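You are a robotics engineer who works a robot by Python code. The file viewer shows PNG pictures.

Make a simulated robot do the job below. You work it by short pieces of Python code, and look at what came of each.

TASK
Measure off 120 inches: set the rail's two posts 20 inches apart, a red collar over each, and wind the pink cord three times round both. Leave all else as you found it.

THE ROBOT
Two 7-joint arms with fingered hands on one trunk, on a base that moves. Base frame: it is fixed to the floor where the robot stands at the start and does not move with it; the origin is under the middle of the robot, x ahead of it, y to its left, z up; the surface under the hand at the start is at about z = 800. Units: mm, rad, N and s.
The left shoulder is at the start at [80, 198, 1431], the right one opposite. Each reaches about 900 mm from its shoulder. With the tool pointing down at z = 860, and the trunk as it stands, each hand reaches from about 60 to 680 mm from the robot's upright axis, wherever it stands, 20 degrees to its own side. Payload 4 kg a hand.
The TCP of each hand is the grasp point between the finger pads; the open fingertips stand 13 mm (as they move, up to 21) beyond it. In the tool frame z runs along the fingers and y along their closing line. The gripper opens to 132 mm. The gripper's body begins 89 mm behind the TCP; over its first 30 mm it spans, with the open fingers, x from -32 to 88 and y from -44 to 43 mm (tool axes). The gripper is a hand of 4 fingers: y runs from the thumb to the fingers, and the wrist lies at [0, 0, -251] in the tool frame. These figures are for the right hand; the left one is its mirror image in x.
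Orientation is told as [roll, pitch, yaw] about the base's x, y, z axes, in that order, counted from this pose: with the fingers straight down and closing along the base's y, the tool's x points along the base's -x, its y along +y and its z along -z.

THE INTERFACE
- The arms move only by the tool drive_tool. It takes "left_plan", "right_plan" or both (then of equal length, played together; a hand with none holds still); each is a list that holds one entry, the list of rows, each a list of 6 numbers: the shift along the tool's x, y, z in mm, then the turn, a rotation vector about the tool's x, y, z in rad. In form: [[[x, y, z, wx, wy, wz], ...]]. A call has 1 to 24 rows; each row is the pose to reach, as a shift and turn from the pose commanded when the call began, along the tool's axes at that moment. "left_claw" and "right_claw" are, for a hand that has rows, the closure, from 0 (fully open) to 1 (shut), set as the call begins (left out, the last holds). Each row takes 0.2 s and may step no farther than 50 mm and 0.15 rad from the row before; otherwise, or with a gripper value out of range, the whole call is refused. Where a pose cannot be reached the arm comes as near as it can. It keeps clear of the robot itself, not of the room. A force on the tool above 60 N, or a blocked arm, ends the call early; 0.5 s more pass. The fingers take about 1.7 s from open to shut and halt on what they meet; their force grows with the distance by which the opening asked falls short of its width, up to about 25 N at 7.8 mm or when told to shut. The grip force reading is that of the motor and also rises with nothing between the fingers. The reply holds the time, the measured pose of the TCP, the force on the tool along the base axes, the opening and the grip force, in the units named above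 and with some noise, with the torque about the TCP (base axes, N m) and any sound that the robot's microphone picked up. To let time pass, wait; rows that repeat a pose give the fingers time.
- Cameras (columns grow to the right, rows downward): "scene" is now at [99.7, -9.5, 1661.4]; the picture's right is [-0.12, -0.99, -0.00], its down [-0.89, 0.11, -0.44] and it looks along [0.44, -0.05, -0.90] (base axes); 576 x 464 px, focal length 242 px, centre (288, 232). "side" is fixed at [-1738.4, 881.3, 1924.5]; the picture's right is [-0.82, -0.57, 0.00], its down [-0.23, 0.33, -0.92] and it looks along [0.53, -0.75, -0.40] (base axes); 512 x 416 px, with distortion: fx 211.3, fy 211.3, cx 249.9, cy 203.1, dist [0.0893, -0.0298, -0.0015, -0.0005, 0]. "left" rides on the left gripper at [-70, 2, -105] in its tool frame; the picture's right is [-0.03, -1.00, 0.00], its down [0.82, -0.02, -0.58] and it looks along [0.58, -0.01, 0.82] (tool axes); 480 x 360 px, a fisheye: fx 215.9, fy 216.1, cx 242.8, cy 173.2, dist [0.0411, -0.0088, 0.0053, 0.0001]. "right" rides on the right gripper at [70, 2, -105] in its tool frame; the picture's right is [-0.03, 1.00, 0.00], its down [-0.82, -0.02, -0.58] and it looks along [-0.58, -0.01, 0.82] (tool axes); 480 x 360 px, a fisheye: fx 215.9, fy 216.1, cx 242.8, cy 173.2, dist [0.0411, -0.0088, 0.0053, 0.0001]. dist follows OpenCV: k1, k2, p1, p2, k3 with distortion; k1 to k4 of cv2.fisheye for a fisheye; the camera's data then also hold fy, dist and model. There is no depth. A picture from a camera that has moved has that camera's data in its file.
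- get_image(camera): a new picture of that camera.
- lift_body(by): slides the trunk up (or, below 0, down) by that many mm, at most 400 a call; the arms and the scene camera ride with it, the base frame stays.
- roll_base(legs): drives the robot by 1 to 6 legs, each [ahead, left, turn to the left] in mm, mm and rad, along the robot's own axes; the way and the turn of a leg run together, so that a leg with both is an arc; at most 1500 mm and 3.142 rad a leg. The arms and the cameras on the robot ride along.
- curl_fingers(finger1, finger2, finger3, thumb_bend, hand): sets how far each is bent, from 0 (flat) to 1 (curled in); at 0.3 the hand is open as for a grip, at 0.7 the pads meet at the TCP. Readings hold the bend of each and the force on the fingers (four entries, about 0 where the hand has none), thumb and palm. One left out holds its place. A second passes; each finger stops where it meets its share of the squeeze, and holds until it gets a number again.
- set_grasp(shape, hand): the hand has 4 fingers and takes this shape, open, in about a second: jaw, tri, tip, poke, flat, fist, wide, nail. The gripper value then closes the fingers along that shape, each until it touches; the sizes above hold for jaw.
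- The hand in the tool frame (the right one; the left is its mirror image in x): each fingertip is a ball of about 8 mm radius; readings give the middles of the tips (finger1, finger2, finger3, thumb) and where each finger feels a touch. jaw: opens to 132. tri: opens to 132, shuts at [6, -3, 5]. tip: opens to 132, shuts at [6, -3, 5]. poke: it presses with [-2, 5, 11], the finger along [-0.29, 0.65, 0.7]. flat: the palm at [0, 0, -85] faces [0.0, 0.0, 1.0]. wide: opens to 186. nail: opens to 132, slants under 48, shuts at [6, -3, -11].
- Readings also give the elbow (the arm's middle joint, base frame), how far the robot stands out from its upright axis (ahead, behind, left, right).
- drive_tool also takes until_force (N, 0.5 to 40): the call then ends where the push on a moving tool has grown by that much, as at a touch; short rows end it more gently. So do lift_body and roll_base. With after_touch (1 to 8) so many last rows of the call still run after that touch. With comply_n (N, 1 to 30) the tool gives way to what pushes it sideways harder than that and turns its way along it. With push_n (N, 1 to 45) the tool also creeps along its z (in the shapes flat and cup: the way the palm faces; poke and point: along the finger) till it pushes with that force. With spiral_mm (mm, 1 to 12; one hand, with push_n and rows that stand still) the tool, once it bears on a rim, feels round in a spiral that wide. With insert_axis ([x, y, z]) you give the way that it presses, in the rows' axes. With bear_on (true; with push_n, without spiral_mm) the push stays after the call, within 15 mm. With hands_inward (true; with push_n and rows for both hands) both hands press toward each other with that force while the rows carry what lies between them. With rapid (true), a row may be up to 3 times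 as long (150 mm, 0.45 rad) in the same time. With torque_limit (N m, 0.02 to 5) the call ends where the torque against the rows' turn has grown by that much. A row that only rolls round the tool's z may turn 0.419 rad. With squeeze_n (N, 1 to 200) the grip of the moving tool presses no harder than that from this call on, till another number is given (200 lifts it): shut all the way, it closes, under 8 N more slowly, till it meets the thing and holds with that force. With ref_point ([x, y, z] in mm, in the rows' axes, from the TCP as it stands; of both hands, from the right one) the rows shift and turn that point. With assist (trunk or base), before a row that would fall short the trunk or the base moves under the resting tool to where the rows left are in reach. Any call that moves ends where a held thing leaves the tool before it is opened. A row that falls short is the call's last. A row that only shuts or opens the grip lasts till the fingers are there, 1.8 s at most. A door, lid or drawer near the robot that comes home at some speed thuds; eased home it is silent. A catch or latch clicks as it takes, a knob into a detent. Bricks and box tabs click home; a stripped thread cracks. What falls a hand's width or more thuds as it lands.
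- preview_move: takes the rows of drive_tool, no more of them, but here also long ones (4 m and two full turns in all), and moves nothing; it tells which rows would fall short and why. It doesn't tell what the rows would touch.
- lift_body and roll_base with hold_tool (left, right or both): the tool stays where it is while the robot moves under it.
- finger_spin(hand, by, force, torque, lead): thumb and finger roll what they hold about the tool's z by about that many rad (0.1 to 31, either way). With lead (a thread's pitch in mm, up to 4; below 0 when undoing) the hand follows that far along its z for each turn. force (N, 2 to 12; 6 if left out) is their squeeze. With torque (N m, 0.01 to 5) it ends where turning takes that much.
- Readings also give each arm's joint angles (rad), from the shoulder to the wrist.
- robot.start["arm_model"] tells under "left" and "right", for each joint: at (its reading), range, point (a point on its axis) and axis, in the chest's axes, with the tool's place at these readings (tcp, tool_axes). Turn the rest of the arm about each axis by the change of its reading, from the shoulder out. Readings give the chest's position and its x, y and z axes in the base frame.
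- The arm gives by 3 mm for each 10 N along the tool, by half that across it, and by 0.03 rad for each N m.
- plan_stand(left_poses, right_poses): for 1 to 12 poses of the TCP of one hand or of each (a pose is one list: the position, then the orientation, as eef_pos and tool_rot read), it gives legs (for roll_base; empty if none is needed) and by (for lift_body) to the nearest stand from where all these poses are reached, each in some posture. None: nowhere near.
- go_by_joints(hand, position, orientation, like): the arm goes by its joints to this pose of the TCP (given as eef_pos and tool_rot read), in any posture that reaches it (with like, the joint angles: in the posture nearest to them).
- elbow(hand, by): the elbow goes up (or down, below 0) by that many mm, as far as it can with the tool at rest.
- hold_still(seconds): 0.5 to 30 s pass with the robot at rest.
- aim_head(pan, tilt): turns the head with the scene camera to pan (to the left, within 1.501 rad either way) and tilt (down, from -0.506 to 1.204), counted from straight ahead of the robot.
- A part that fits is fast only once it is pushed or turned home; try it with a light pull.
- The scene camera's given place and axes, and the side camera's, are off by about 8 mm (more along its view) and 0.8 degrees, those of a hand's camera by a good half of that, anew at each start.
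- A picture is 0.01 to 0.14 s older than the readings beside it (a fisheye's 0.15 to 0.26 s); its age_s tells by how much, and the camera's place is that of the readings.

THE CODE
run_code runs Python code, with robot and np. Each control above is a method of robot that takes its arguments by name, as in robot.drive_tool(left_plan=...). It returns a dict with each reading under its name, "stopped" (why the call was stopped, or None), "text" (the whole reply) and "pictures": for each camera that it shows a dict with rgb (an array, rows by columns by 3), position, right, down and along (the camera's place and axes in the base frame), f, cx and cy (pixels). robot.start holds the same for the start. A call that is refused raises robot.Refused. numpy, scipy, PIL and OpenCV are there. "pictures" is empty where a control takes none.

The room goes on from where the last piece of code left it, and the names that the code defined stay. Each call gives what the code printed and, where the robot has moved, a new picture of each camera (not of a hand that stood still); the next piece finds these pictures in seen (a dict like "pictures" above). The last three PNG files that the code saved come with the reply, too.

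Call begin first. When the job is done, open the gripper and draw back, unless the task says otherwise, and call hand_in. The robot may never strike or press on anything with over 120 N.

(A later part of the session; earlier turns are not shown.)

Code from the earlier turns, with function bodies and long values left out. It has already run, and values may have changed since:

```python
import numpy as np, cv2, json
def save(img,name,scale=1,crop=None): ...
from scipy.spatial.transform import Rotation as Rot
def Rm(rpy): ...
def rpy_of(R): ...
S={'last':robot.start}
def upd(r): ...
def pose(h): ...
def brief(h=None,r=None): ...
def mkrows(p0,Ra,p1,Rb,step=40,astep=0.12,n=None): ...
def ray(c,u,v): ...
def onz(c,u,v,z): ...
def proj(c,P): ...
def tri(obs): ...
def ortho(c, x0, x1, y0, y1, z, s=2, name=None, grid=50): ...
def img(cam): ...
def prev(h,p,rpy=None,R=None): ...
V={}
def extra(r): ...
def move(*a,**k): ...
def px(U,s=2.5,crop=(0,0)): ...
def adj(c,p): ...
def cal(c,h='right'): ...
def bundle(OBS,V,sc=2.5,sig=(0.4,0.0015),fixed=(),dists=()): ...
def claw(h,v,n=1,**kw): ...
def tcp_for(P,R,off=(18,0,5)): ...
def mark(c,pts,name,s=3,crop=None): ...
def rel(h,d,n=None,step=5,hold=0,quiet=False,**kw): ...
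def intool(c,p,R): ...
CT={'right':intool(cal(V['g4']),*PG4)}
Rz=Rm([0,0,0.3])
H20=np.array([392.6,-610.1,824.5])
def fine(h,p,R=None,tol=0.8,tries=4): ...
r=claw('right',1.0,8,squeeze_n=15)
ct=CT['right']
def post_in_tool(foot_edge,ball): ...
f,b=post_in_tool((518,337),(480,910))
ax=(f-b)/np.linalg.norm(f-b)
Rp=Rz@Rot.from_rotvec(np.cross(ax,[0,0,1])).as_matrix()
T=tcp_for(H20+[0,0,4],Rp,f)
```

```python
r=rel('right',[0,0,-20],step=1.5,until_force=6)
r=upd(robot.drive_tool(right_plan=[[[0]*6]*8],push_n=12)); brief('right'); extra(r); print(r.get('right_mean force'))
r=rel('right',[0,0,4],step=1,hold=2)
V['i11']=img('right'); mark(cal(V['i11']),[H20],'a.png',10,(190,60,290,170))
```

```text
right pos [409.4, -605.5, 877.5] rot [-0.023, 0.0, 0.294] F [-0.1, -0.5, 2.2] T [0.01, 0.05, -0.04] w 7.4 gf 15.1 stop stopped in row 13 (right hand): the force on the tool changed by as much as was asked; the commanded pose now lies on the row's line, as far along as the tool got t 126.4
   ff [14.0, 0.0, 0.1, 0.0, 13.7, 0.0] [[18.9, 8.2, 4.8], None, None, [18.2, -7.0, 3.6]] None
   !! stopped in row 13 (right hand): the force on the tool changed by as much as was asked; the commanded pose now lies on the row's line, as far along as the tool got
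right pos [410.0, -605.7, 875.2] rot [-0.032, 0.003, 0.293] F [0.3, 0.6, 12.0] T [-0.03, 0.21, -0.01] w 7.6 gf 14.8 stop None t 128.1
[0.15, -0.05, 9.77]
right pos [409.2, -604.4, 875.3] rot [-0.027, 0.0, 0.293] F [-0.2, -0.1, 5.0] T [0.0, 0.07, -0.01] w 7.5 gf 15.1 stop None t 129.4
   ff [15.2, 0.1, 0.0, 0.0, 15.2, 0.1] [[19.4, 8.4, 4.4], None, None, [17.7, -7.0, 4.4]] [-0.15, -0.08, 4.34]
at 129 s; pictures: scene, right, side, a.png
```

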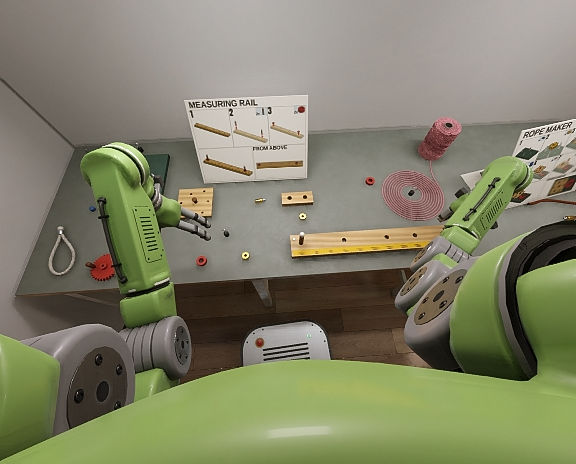

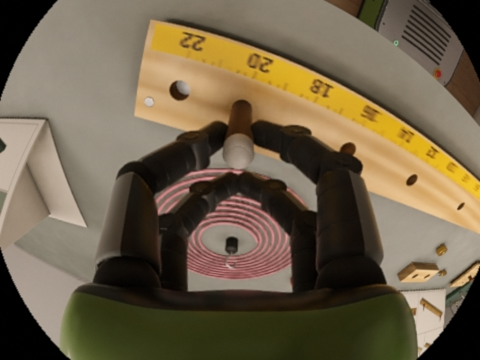

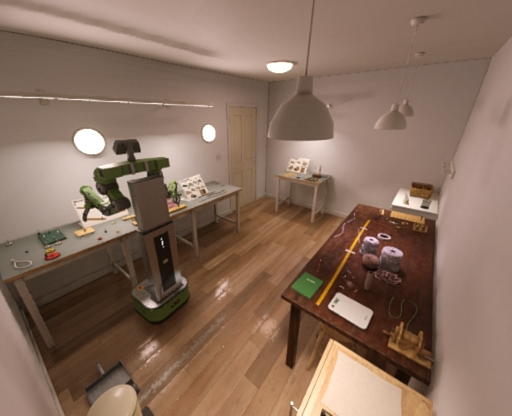

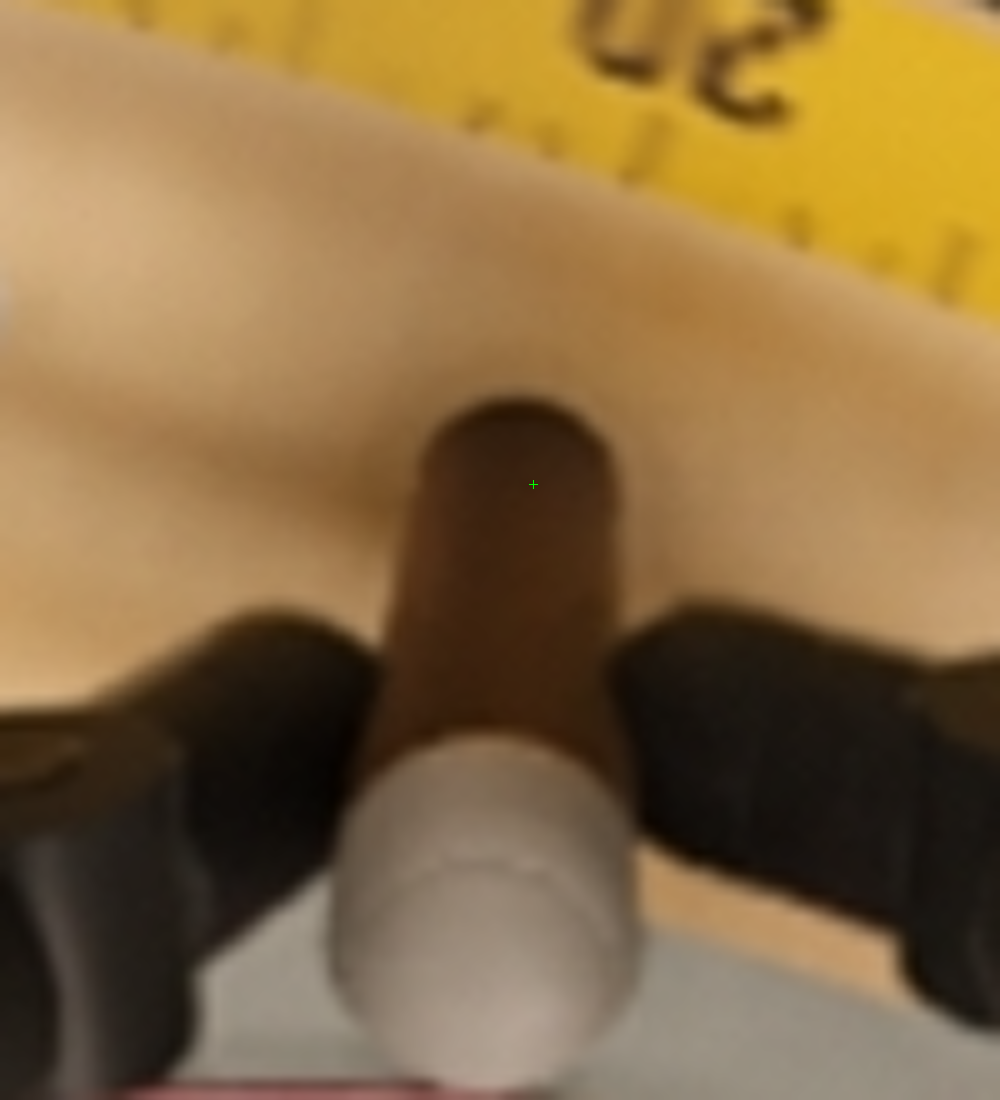

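```python
rel('right',[0,0,1.5],hold=1)
claw('right',0.72,2)
r=rel('right',[0,0,60],step=15,hold=2)
move('right',R=Rz,hold=2)
V['t20']=img('right'); mark(cal(V['t20']),[H20,H20+[0,0,67.5]],'a.png',6,(150,20,330,200))
move('right',[560,-430,940],R=Rz,claw=0.6,hold=3); V['c1']=img('right')
move('right',[660,-425,880],R=Rz,hold=3); V['c2']=img('right')
save(V['c1'],'b.png',6,(150,100,330,280));save(V['c2'],'c.png',6,(150,40,330,220))
```

```text
right pos [409.3, -604.3, 875.5] rot [-0.026, -0.001, 0.295] F [-0.7, 1.1, 2.7] T [-0.02, 0.04, 0.02] w 7.5 gf 15.1 stop None t 129.9
   ff [14.6, 0.0, 0.0, 0.0, 14.7, 0.0] [[18.7, 7.9, 5.2], None, None, [17.8, -7.0, 4.4]] None
right pos [408.3, -603.2, 937.3] rot [-0.026, -0.002, 0.295] F [-0.3, -1.0, 0.7] T [-0.01, -0.01, 0.01] w 36.0 gf 0.1 stop None t 132.9
   ff [0.1, 0.0, 0.0, 0.1, 0.0, 0.1] None [-0.14, -0.05, 0.17]
right pos [409.1, -603.9, 936.5] rot [0.002, 0.002, 0.302] F [0.1, -0.2, -0.3] T [0.01, 0.0, 0.01] w 36.0 gf 0.0 stop None t 133.8
right pos [559.3, -431.1, 937.8] rot [0.002, 0.002, 0.302] F [-0.4, -0.1, 0.3] T [0.02, -0.03, -0.01] w 51.8 gf 0.1 stop None t 135.6
right pos [645.5, -424.7, 888.8] rot [-0.002, -0.006, 0.301] F [0.0, -0.2, 0.4] T [-0.02, 0.02, -0.01] w 52.1 gf 0.1 stop None t 137.2
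   !! right hand out of reach, approached as far as the arm can: row 3 (row 3: the arm is stretched; short by 21.0 mm and 0.0 rad)
at 137 s; pictures: scene, right, side, a.png, b.png, c.png
```

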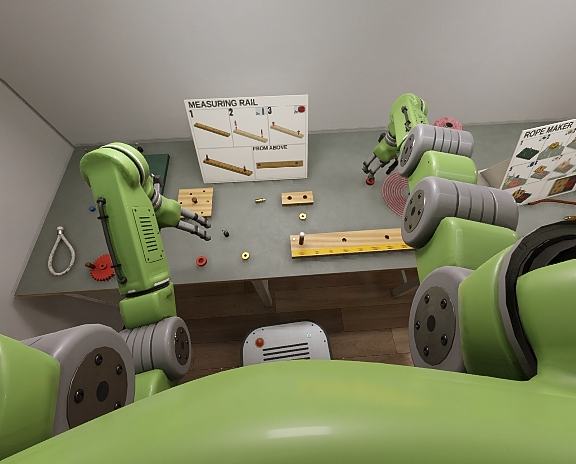

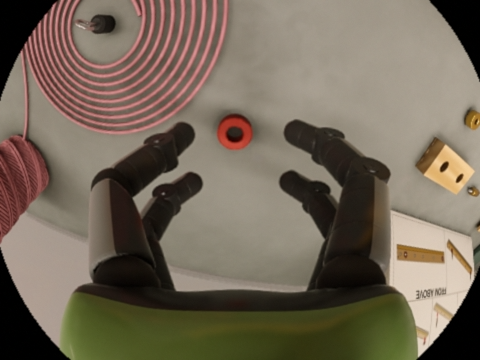

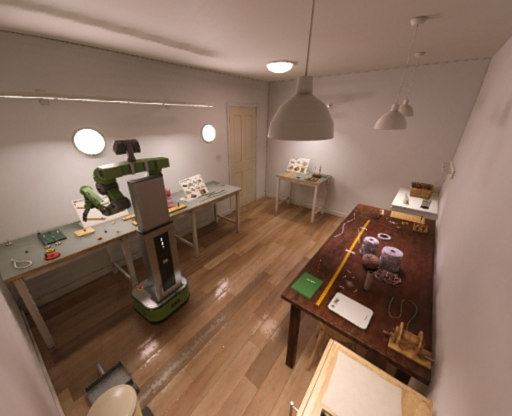

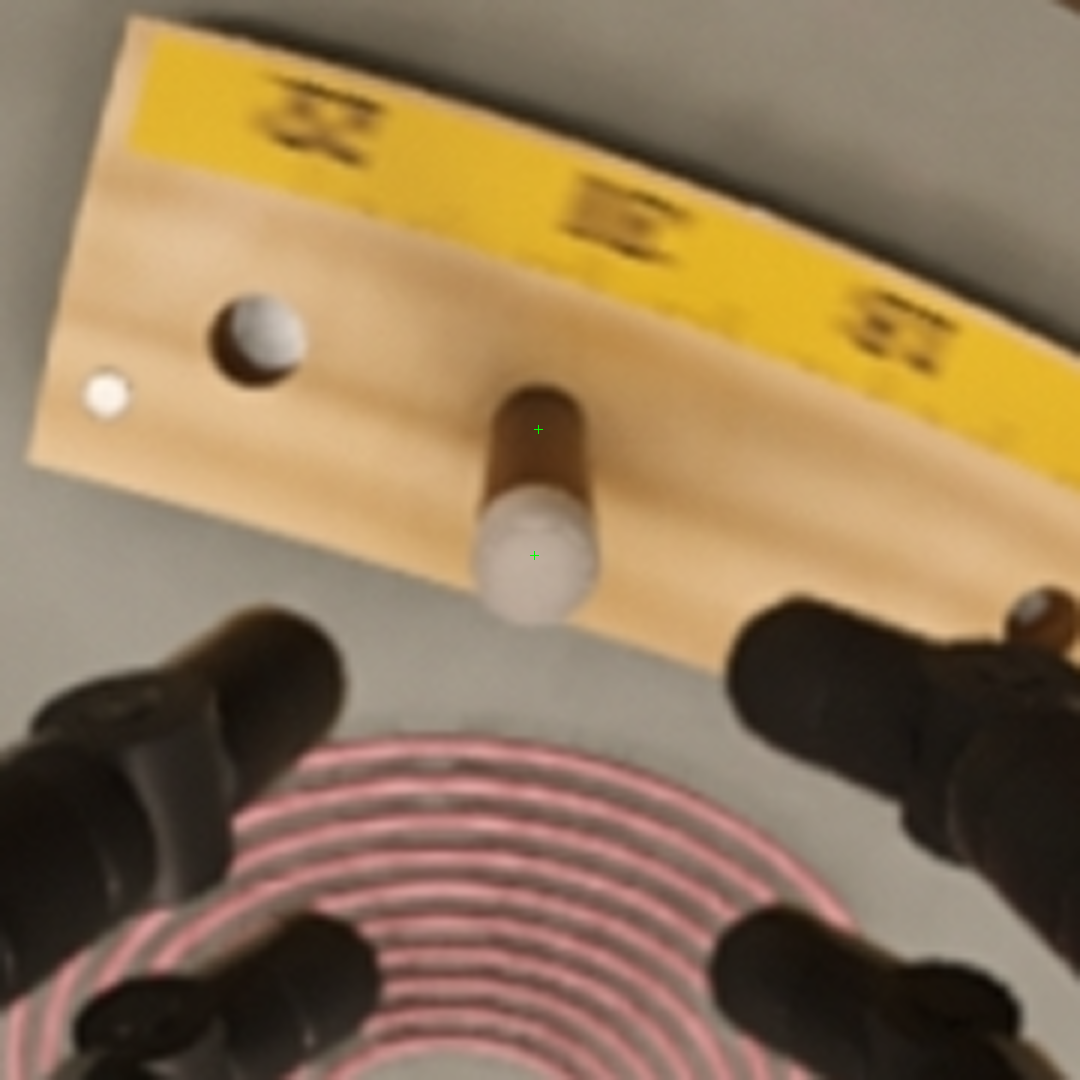

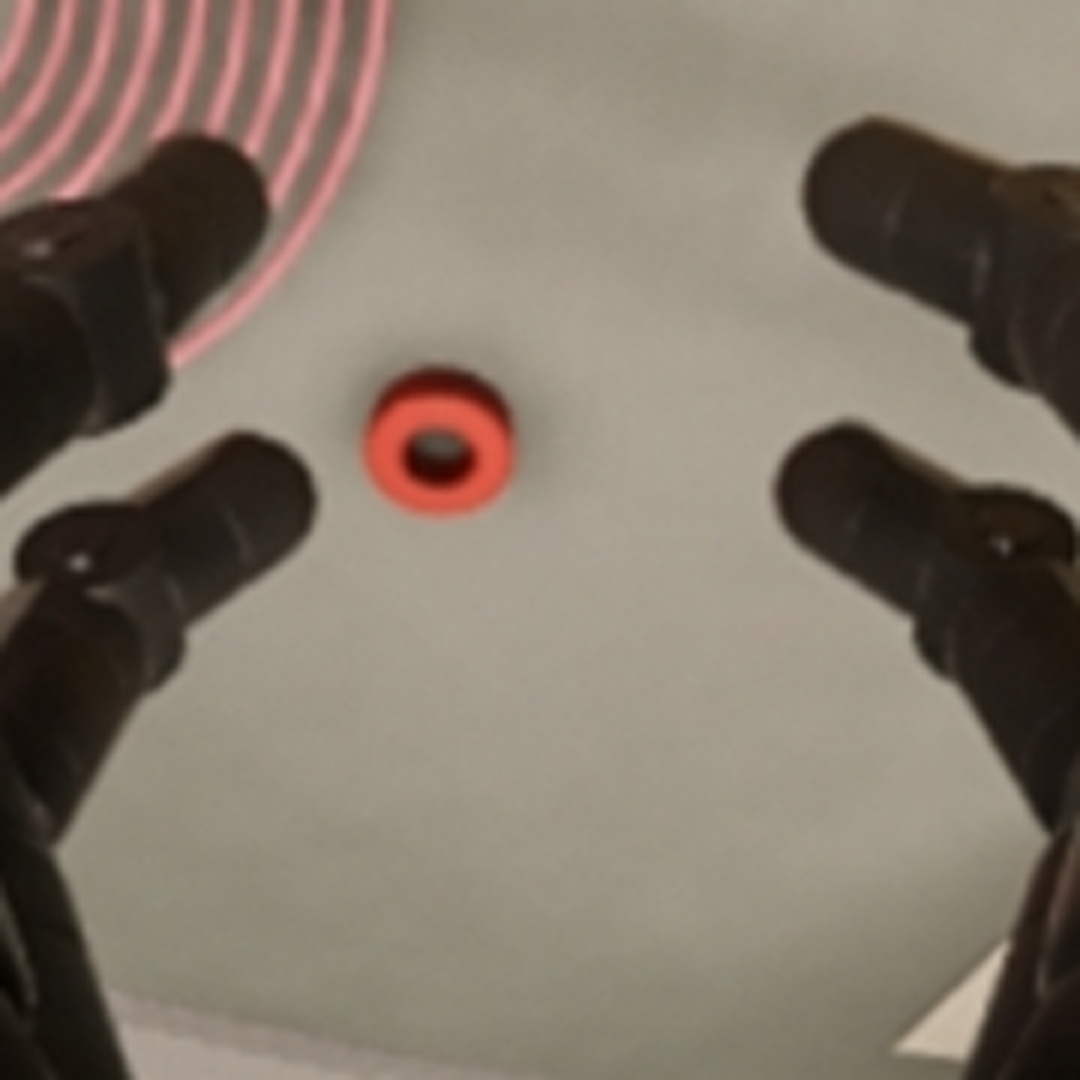

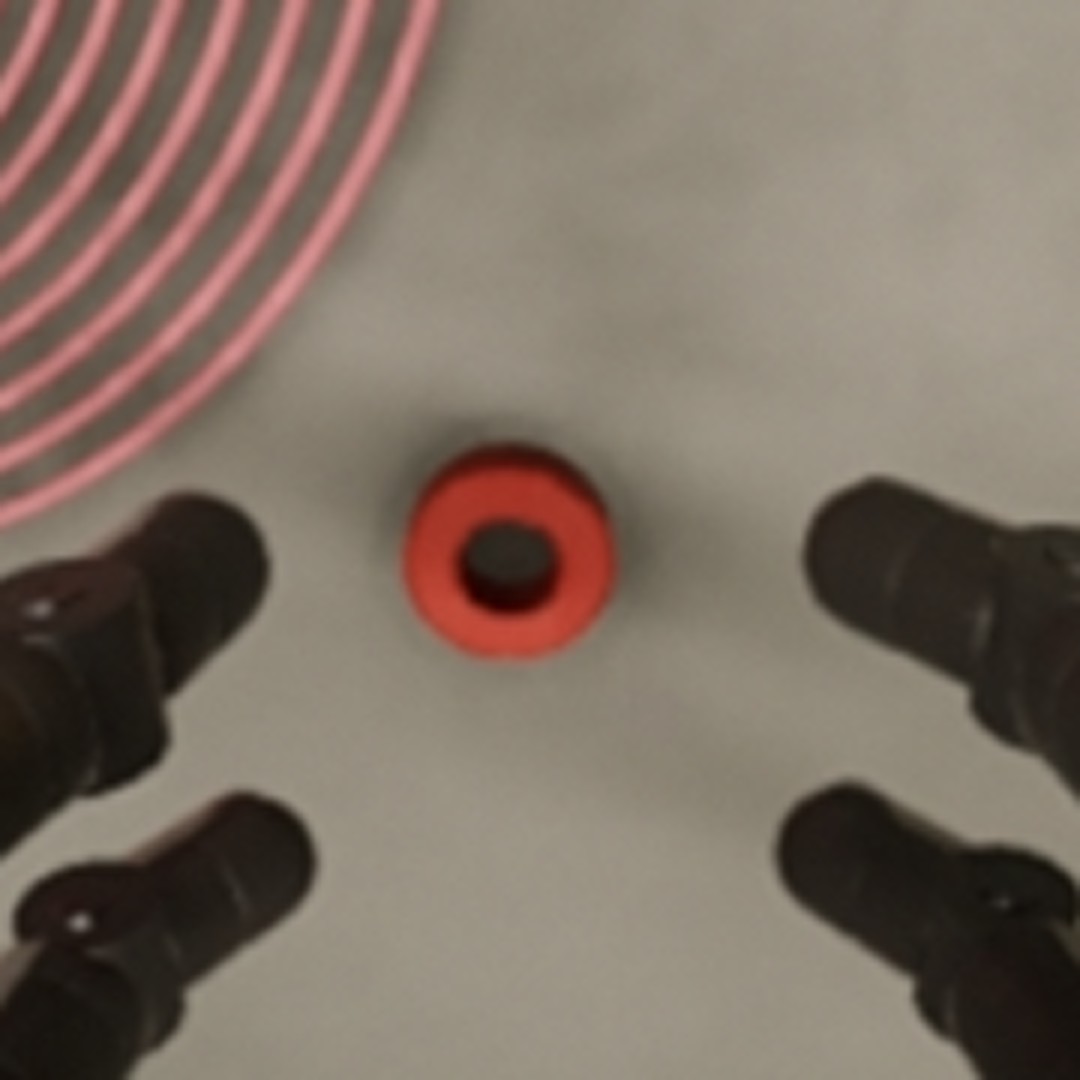

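```python
C1,res=tri([(cal(V['c1']),*px((440,454),6,(150,100))),(cal(V['c2']),*px((509,564),6,(150,40)))]); print(C1,res)
c=cal(V['c2'])
for z in (812,815,818):
    print(z,onz(c,*px((509,564),6,(150,40)),z),'OD',np.linalg.norm(onz(c,*px((404,560),6,(150,40)),z)-onz(c,*px((615,560),6,(150,40)),z)),'ID',np.linalg.norm(onz(c,*px((457,564),6,(150,40)),z)-onz(c,*px((561,564),6,(150,40)),z)))
move('right',[600,-425,930],R=Rz)
move('left',[450,380,1060],rpy=[0,0,0.6])
r=upd(robot.lift_body(by=-80,hold_tool='right')); brief(); extra(r)
print(r['trunk travel left (down, up)'],r['right_elbow'],r['left_elbow'])
```

```text
[ 660.56 -426.69  814.83] [array([-0.2, -0. ]), array([0.3, 0.1])]
812 [ 661.86 -426.71  812.  ] OD 33.520788244184295 ID 16.528097071314725
815 [ 660.48 -426.98  815.  ] OD 32.98494533378281 ID 16.26388897532441
818 [ 659.11 -427.25  818.  ] OD 32.44910242338137 ID 15.999680879334065
right pos [597.6, -426.0, 933.0] rot [-0.003, 0.004, 0.298] F [-1.1, -0.6, 0.5] T [0.02, 0.02, 0.0] w 52.1 gf 0.1 stop None t 138.9
left pos [449.0, 381.7, 1054.8] rot [0.0, 0.002, 0.6] F [-0.2, -0.3, -0.8] T [0.0, -0.03, -0.01] w 131.8 gf 0.0 stop None t 140.8
left pos [449.6, 382.5, 974.9] rot [0.0, 0.002, 0.6] F [0.9, -0.1, 0.5] T [0.0, 0.02, 0.0] w 131.8 gf 0.1 stop None t 142.9
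right pos [597.3, -424.7, 932.5] rot [-0.003, 0.002, 0.298] F [0.7, -0.5, -0.3] T [-0.05, 0.0, 0.0] w 52.1 gf 0.0 stop None t 142.9
[-719.0, 121.0] [319.8, -301.0, 1122.6] [190.9, 254.6, 1113.8]
at 143 s; pictures: scene, right, left, side
```

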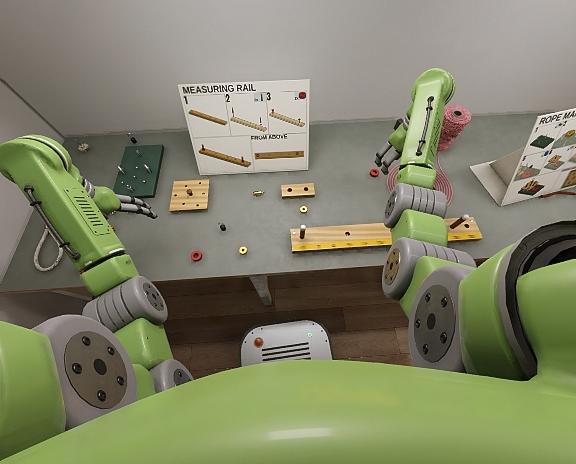

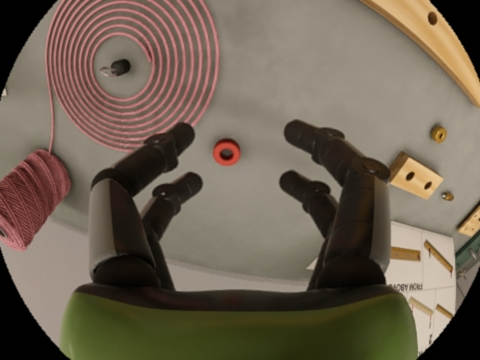

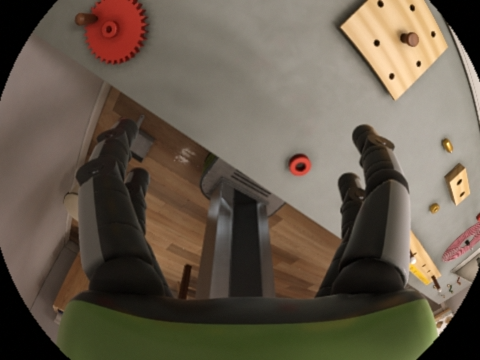

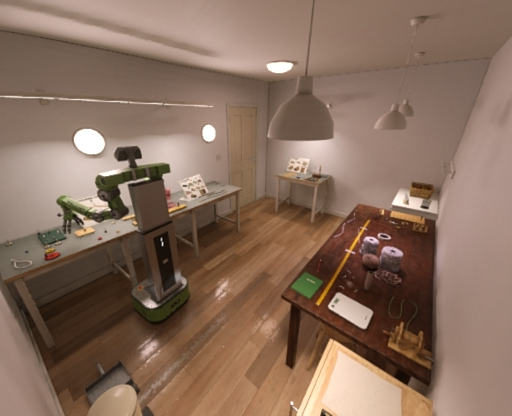

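```python
T=np.array([660.5,-426.9,845]); move('right',T,R=Rz,claw=0.68,step=25,hold=2); fine('right',T)
print(S['last']['right_joint angles'])
V['c3']=img('right'); mark(cal(V['c3']),[C1],'a.png',6,(150,60,330,240))
rel('right',[0,0,-22],step=5)
rel('right',[0,0,-14],step=1.5,until_force=3)
V['c4']=img('right'); mark(cal(V['c4']),[C1],'b.png',6,(150,60,330,240))
```

```text
right pos [650.3, -426.8, 857.4] rot [0.001, 0.002, 0.297] F [0.5, -0.2, -0.2] T [-0.01, 0.0, 0.04] w 41.9 gf 0.1 stop None t 144.6
   !! right hand out of reach, approached as far as the arm can: row 5 (row 5: the arm is stretched; short by 16.0 mm and 0.0 rad)
   !! right hand out of reach, approached as far as the arm can: row 1 (row 1: the arm is stretched; short by 14.0 mm and 0.0 rad)
   !! right hand out of reach, approached as far as the arm can: row 1 (row 1: the arm is stretched; short by 14.0 mm and 0.0 rad)
   !! right hand out of reach, approached as far as the arm can: row 1 (row 1: the arm is stretched; short by 12.0 mm and 0.0 rad)
   !! right hand out of reach, approached as far as the arm can: row 1 (row 1: the arm is stretched; short by 11.0 mm and 0.0 rad)
right pos [652.2, -425.9, 852.8] rot [-0.003, -0.005, 0.306] F [-0.3, 0.1, 0.2] T [-0.01, 0.03, 0.01] w 41.9 gf 0.0 stop None t 148.9
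[0.382, 1.204, -0.166, 0.325, 0.485, -1.618, -1.777]
right pos [650.0, -426.8, 850.3] rot [-0.011, 0.0, 0.306] F [-0.9, 0.8, 0.1] T [-0.01, -0.02, -0.02] w 41.9 gf 0.0 stop None t 149.6
   ff [0.0, 0.0, 0.1, 0.0, 0.1, 0.0] None None
   !! right hand out of reach, approached as far as the arm can: row 2 (row 2: the arm is stretched; short by 6.0 mm and 0.0 rad)
right pos [648.3, -425.4, 839.6] rot [-0.011, -0.002, 0.306] F [0.5, -0.3, 0.0] T [0.0, 0.02, 0.0] w 41.9 gf 0.0 stop None t 151.5
   ff [0.0, 0.0, 0.0, 0.0, 0.1, 0.0] None None
   !! right hand out of reach, approached as far as the arm can: row 8 (row 8: the arm is stretched; short by 4.0 mm and 0.0 rad)
at 151 s; pictures: scene, right, side, a.png, b.png
```

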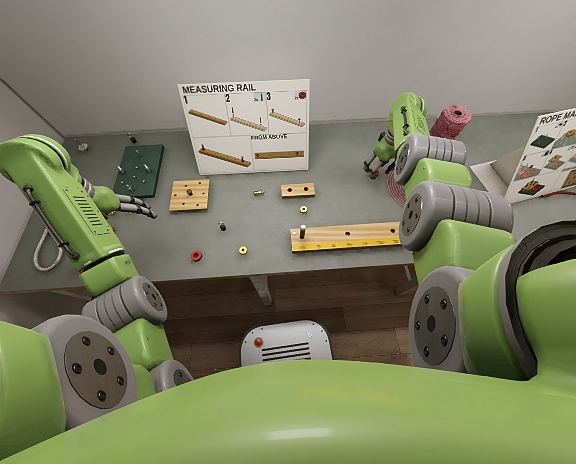

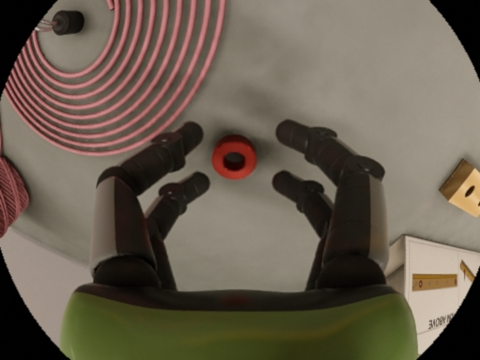

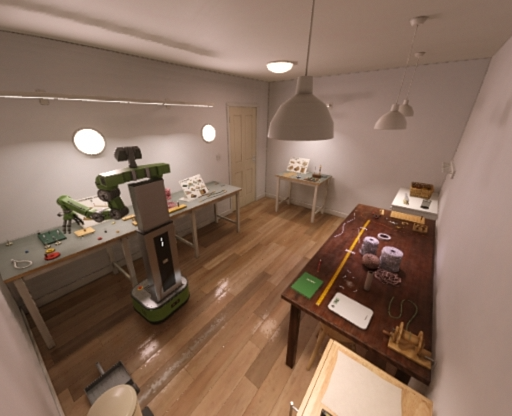

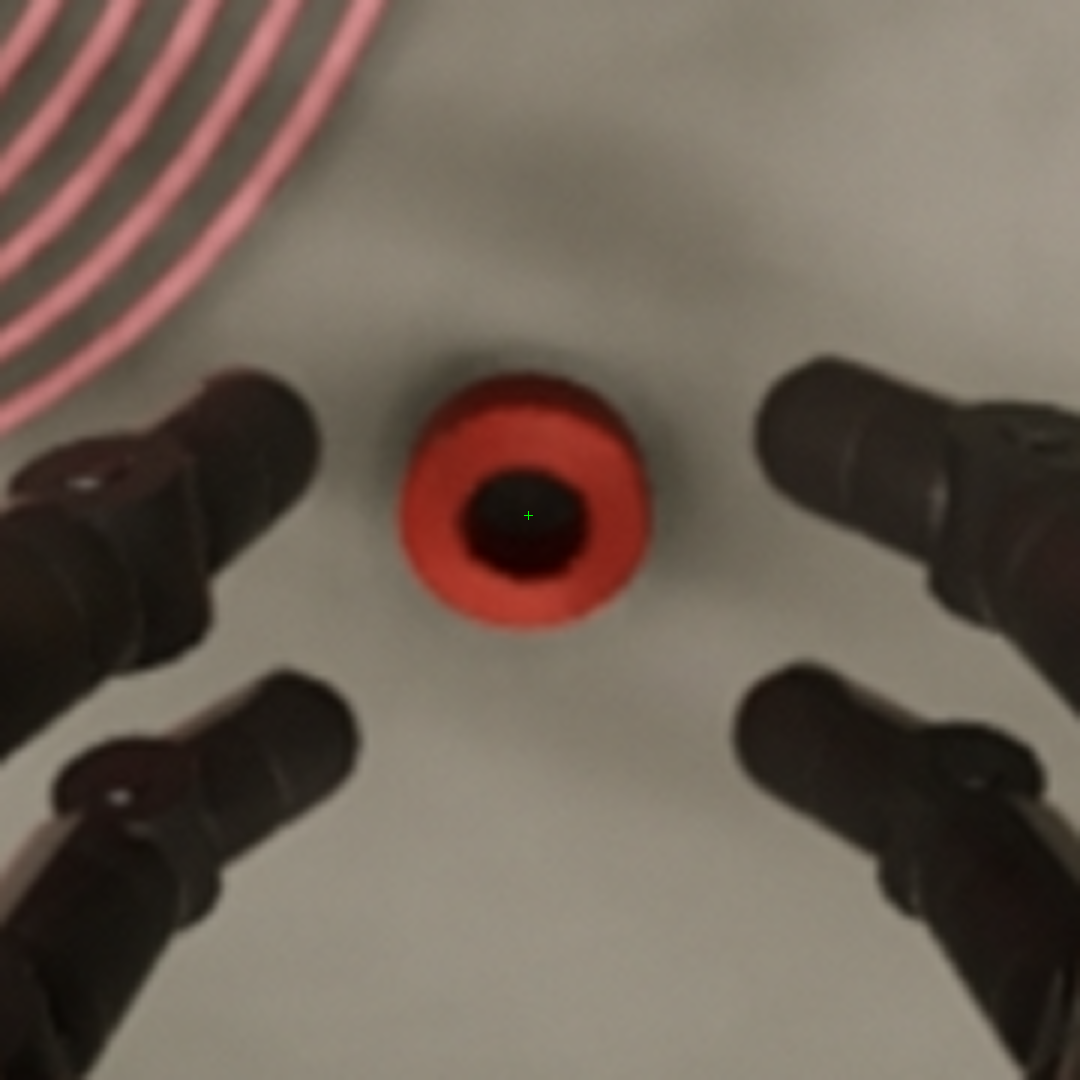

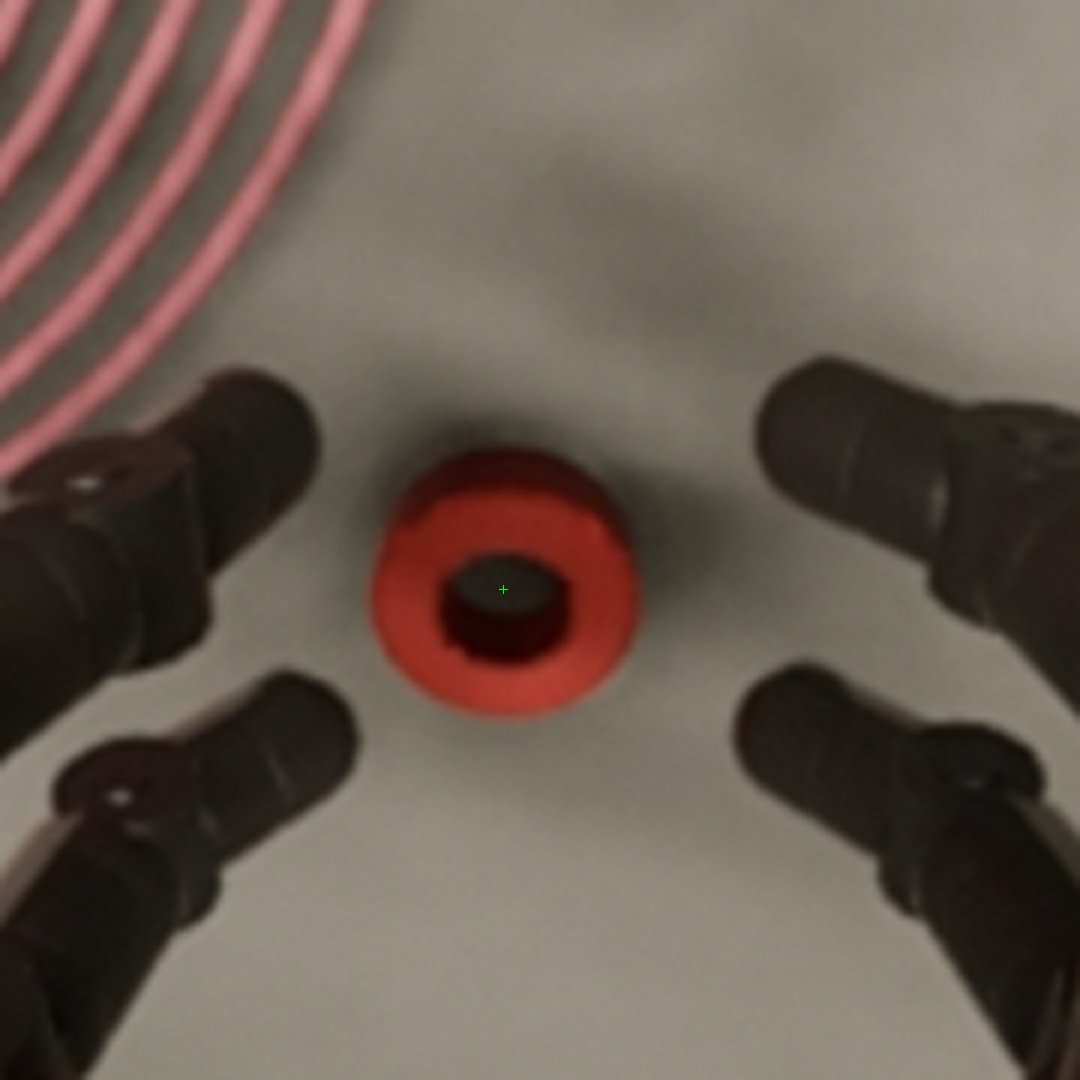

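```python
move('right',[590,-410,930],R=Rz)
r=upd(robot.roll_base(legs=[[70,0,0]])); extra(r); brief(); print(r['robot x, y, heading'])
T=np.array([660.5,-426.9,845]); move('right',T,R=Rz,step=25,hold=2); fine('right',T)
print(S['last']['right_joint angles'])
V['c3']=img('right'); mark(cal(V['c3']),[C1],'a.png',6,(150,60,330,240))
```

```text
right pos [587.3, -409.7, 931.7] rot [-0.004, -0.002, 0.298] F [0.3, 0.3, 0.3] T [-0.01, -0.01, 0.02] w 41.9 gf 0.0 stop None t 152.8
left pos [518.0, 382.9, 974.2] rot [0.0, 0.005, 0.601] F [-0.6, 1.1, 0.7] T [-0.02, -0.02, -0.01] w 131.8 gf 0.1 stop None t 154.6
right pos [657.6, -410.0, 929.9] rot [-0.002, 0.0, 0.3] F [0.1, 0.4, -0.5] T [-0.01, 0.04, 0.02] w 41.9 gf 0.1 stop None t 154.6
[64.3, -1.9, 0.001]
right pos [659.5, -428.2, 848.3] rot [-0.002, -0.002, 0.298] F [-0.2, -0.8, 0.9] T [0.0, 0.0, -0.03] w 41.9 gf 0.1 stop None t 156.2
right pos [658.6, -426.5, 845.3] rot [-0.002, -0.002, 0.298] F [-1.1, -0.4, 0.1] T [0.01, 0.02, 0.01] w 41.9 gf 0.1 stop None t 160.2
[0.424, 0.574, 0.389, 0.682, 0.667, -2.011, -1.627]
at 160 s; pictures: scene, right, left, side, a.png
```

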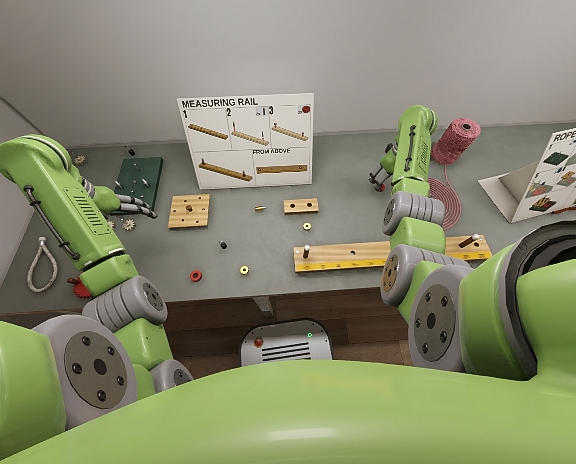

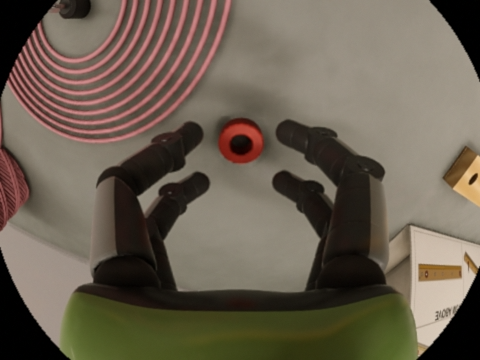

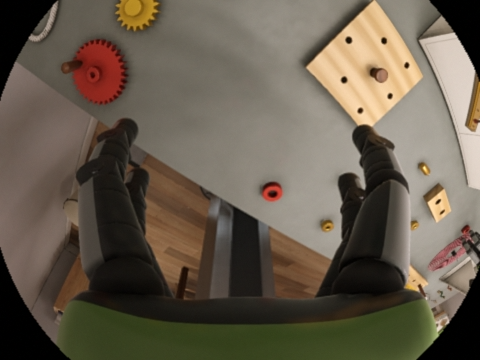

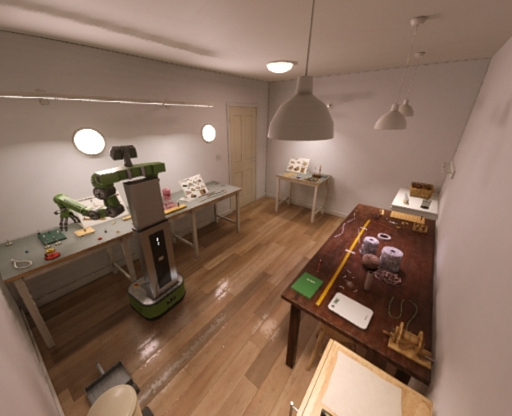

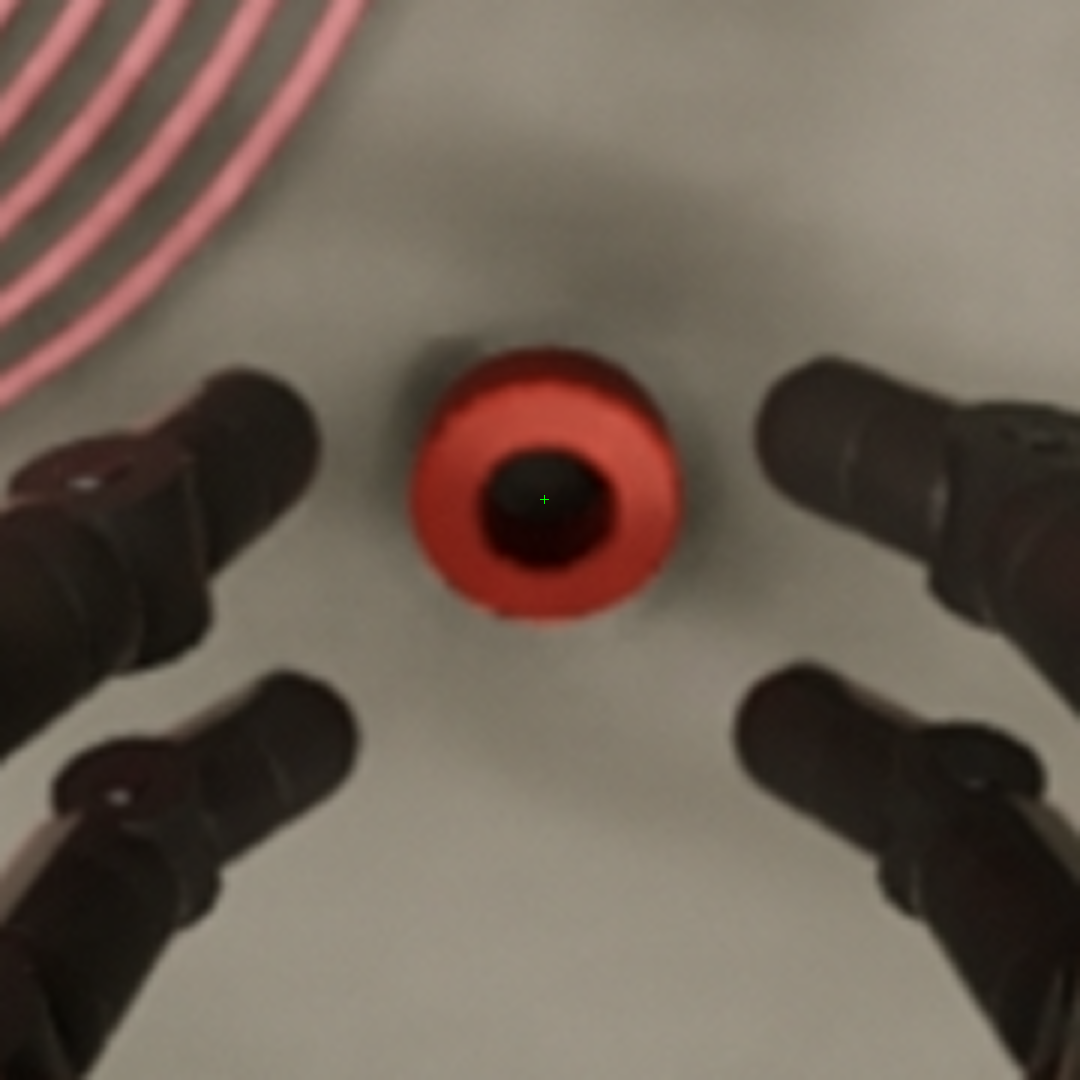

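```python
C1,res=tri([(cal(V['c1']),*px((440,454),6,(150,100))),(cal(V['c2']),*px((509,564),6,(150,40))),(cal(V['c3']),*px((547,508),6,(150,60))),(cal(V['c4']),*px((506,607),6,(150,60)))]); print(C1,res)
p,_=pose('right')
rel('right',[C1[0]-p[0],C1[1]-p[1],823-p[2]],step=5,hold=1)
rel('right',[0,0,-14],step=1.5,until_force=3)
V['c4']=img('right'); mark(cal(V['c4']),[C1],'b.png',6,(150,60,330,240))
```

```text
[ 660.31 -426.5   816.8 ] [array([-0.1,  0.7]), array([0.5, 0.8]), array([-0.1, -0.4]), array([-0.3, -1.8])]
right pos [660.2, -427.2, 822.8] rot [-0.002, 0.0, 0.3] F [-0.5, 0.5, -0.1] T [-0.02, 0.01, -0.01] w 41.9 gf 0.0 stop None t 161.6
   ff [0.0, 0.0, 0.1, 0.0, 0.1, 0.1] None None
right pos [661.1, -427.7, 815.1] rot [-0.004, -0.002, 0.298] F [-0.2, -0.6, 0.4] T [-0.02, -0.02, 0.01] w 41.9 gf 0.0 stop stopped in row 9 (right hand): the force on the tool changed by as much as was asked; the commanded pose now lies on the row's line, as far along as the tool got t 163.9
   ff [0.0, 0.0, 0.5, 0.0, 0.0, 0.0] [None, None, [-17.4, -29.0, 14.9], None] None
   !! stopped in row 9 (right hand): the force on the tool changed by as much as was asked; the commanded pose now lies on the row's line, as far along as the tool got
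at 164 s; pictures: scene, right, side, b.png
```

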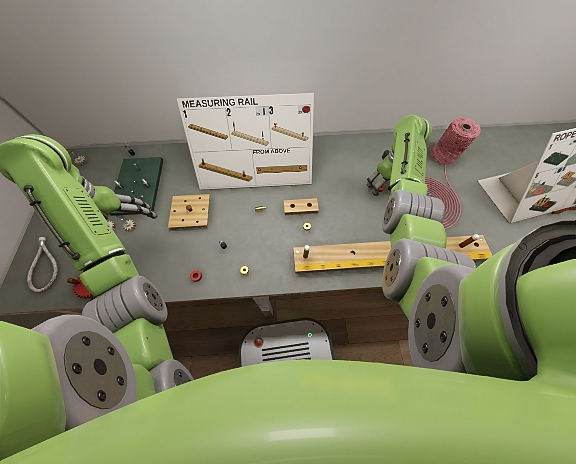

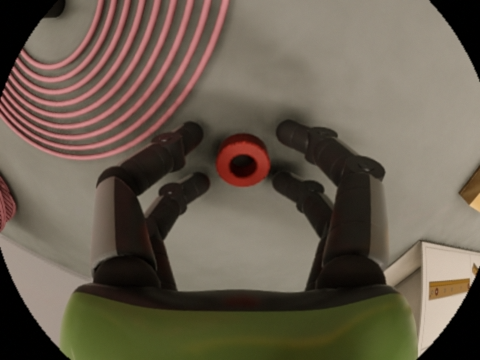

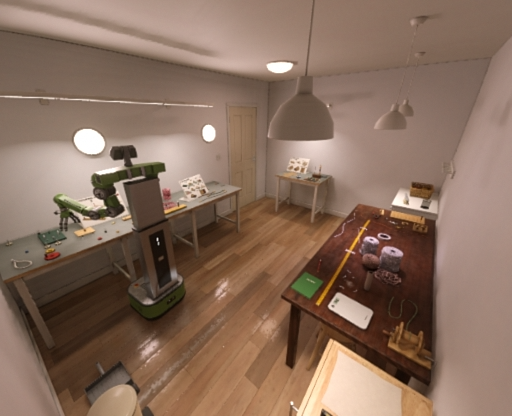

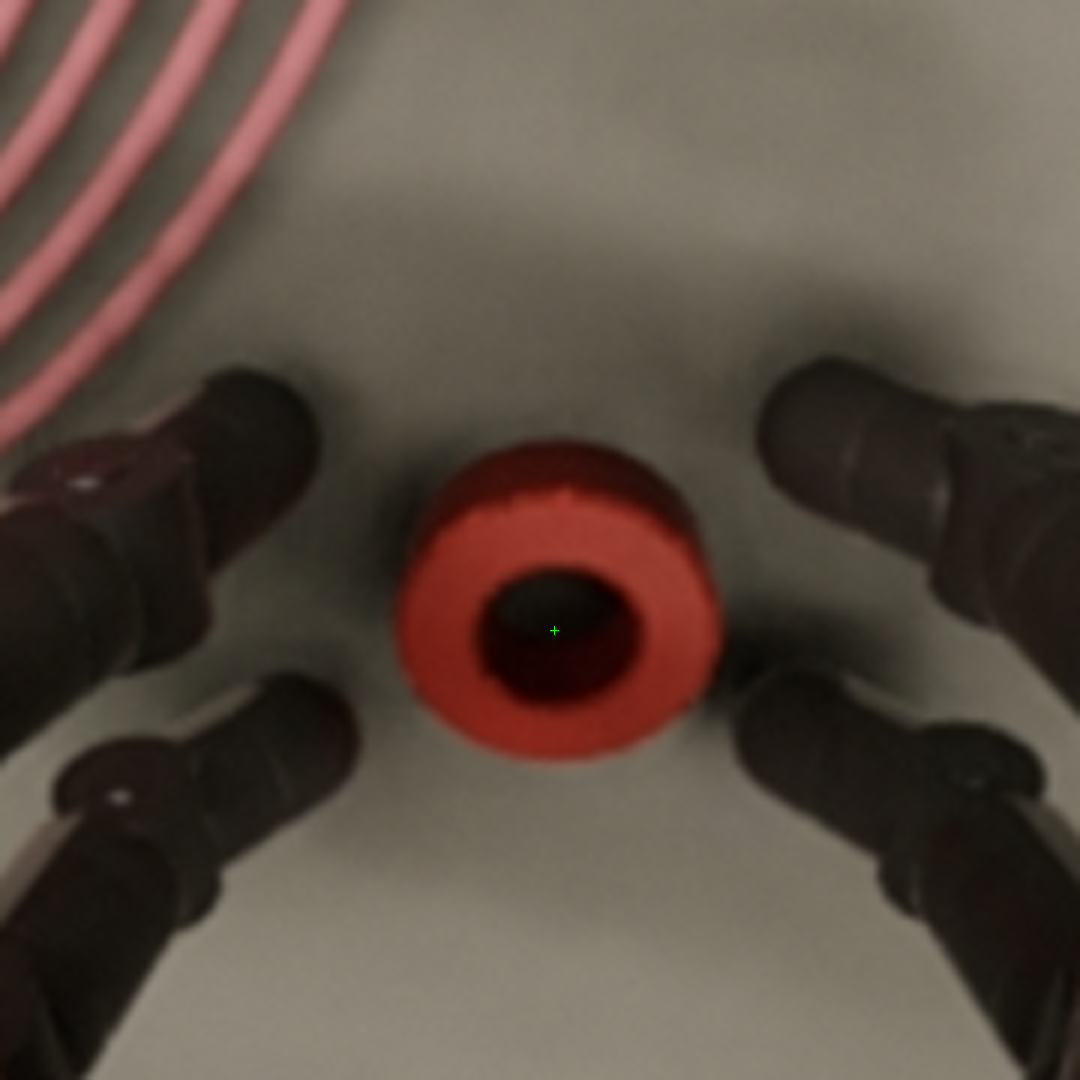

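```python
rel('right',[-0.7,1.2,0.8],hold=1)
r=claw('right',1.0,8,squeeze_n=12); print(r['right_finger forces'],r.get('right_touch'),r['right_fingertips']); brief('right')
rel('right',[0,0,40],step=8,hold=2)
V['c5']=img('right'); mark(cal(V['c5']),[],'b.png',10,(190,110,290,220))
```

```text
right pos [659.3, -426.4, 814.5] rot [-0.004, -0.002, 0.298] F [0.2, 0.1, 0.9] T [-0.01, 0.02, 0.0] w 41.9 gf 0.0 stop None t 164.4
   ff [0.0, 0.1, 0.0, 0.1, 0.1, 0.0] None None
[12.0, 5.0, 14.0, 0.0, 6.7, 0.1] [[14.8, 5.2, 5.8], [-15.0, 10.2, 5.7], [-15.5, -11.4, 5.0], [16.3, -2.9, 3.9]] [[18.0, 7.0, 5.0], [-18.2, 12.9, 2.7], [-18.4, -14.6, 4.6], [20.2, -6.2, 3.1]]
right pos [659.7, -426.6, 814.6] rot [-0.004, -0.002, 0.298] F [-0.5, 0.1, 0.0] T [0.03, 0.01, 0.04] w 7.8 gf 8.5 stop None t 167.2
right pos [659.7, -425.7, 853.1] rot [-0.004, -0.002, 0.298] F [-0.4, 0.1, -0.5] T [0.0, 0.01, 0.0] w 7.8 gf 8.3 stop None t 168.8
   ff [12.1, 5.2, 14.0, 0.0, 6.8, 0.0] [[14.6, 4.6, 5.1], [-15.7, 10.1, 6.3], [-15.1, -11.8, 5.1], [15.7, -3.1, 4.2]] [-0.14, -0.24, -0.06]
at 169 s; pictures: scene, right, side, b.png
```

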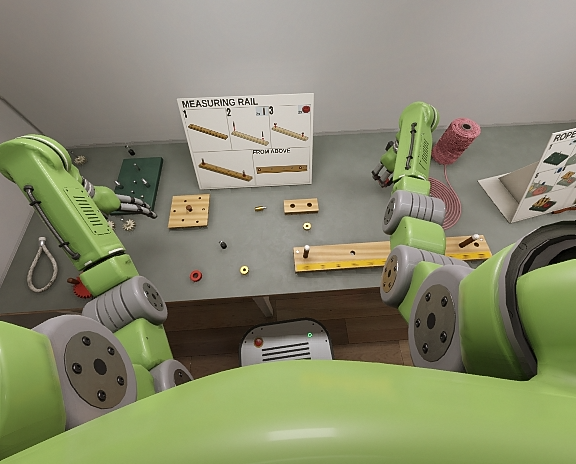

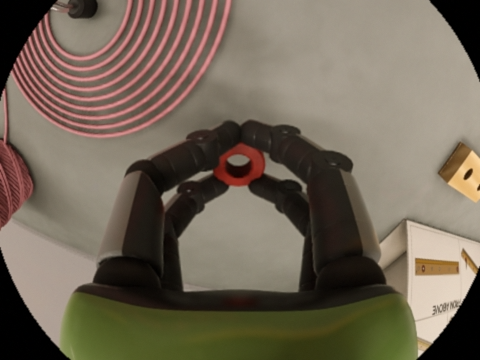

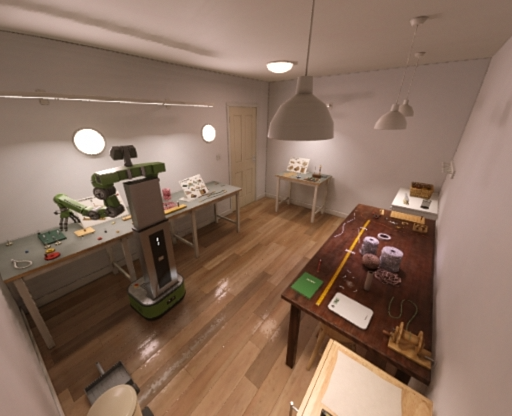

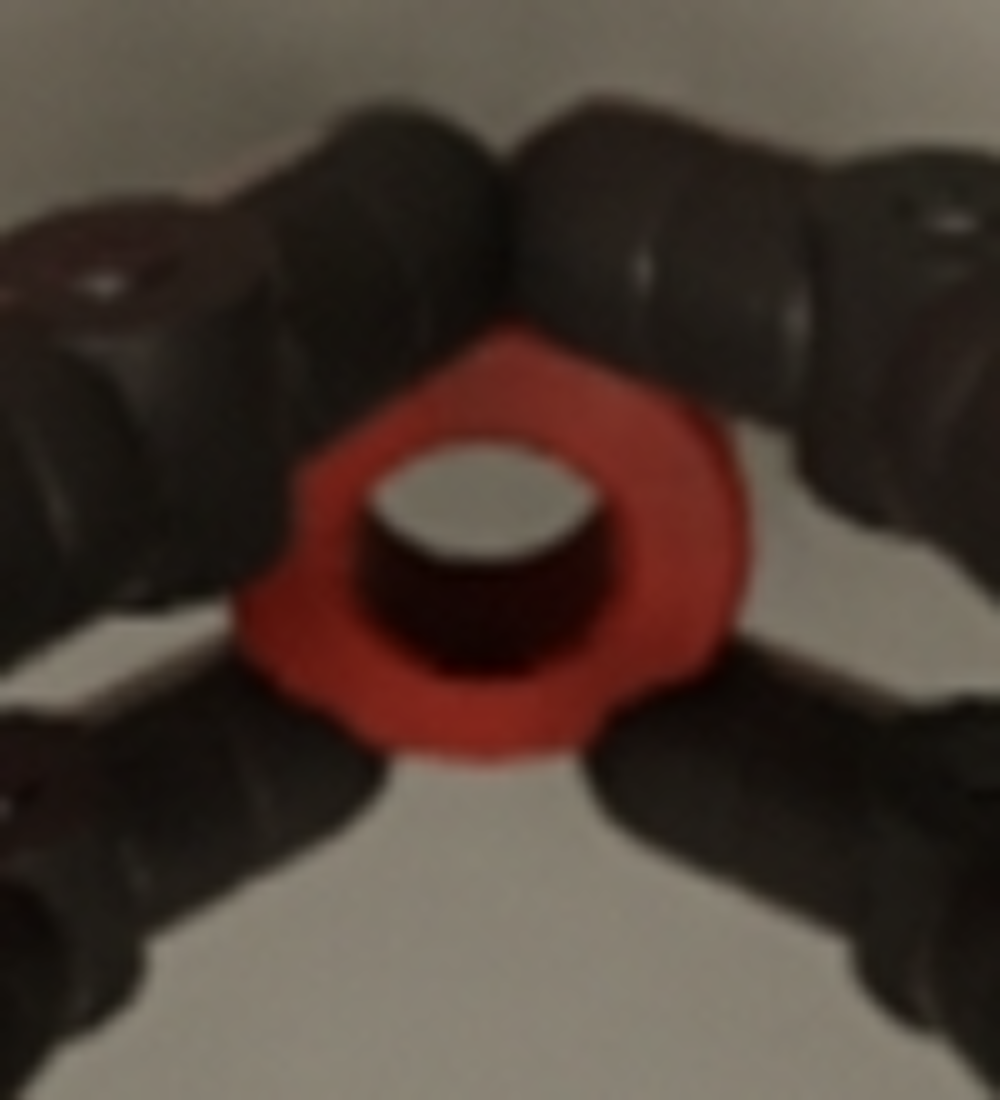

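```python
cr=(190,110)
top=[onz(ct,*px(U,10,cr),-2.2) for U in [(487,440),(487,680),(355,560),(620,560)]]
print(np.array(top)); bot=onz(ct,*px((485,562),10,cr),14.3); print('bottom far edge',bot)
off=np.array([(top[0][0]+top[1][0])/2,(top[2][1]+top[3][1])/2,14.3]); print(off)
move('right',[600,-450,950],R=Rz,step=30)
move('right',tcp_for(H20+[0,0,105],Rz,off),R=Rz,step=30,hold=3); print(S['last']['right_joint angles'])
V['c6']=img('right'); mark(cal(V['c6']),[H20,H20+[0,0,67.5]],'a.png',8,(180,60,300,200))
```

```text
[[ 9.58 -1.25 -2.2 ]
 [-7.73 -1.83 -2.2 ]
 [ 1.46 -9.5  -2.2 ]
 [ 1.03  6.5  -2.2 ]]
bottom far edge [-9.66 -2.21 14.3 ]
[ 0.92 -1.5  14.3 ]
right pos [602.4, -449.4, 953.4] rot [0.003, 0.0, 0.3] F [0.1, -1.3, 0.1] T [0.02, 0.01, 0.03] w 7.9 gf 8.3 stop None t 170.2
right pos [392.4, -610.2, 941.2] rot [0.0, 0.002, 0.3] F [0.0, 0.7, 0.1] T [-0.01, -0.01, -0.02] w 8.8 gf 7.9 stop None t 172.7
[1.044, 0.117, 0.956, 0.913, 1.087, -2.625, -1.826]
at 173 s; pictures: scene, right, side, a.png
```

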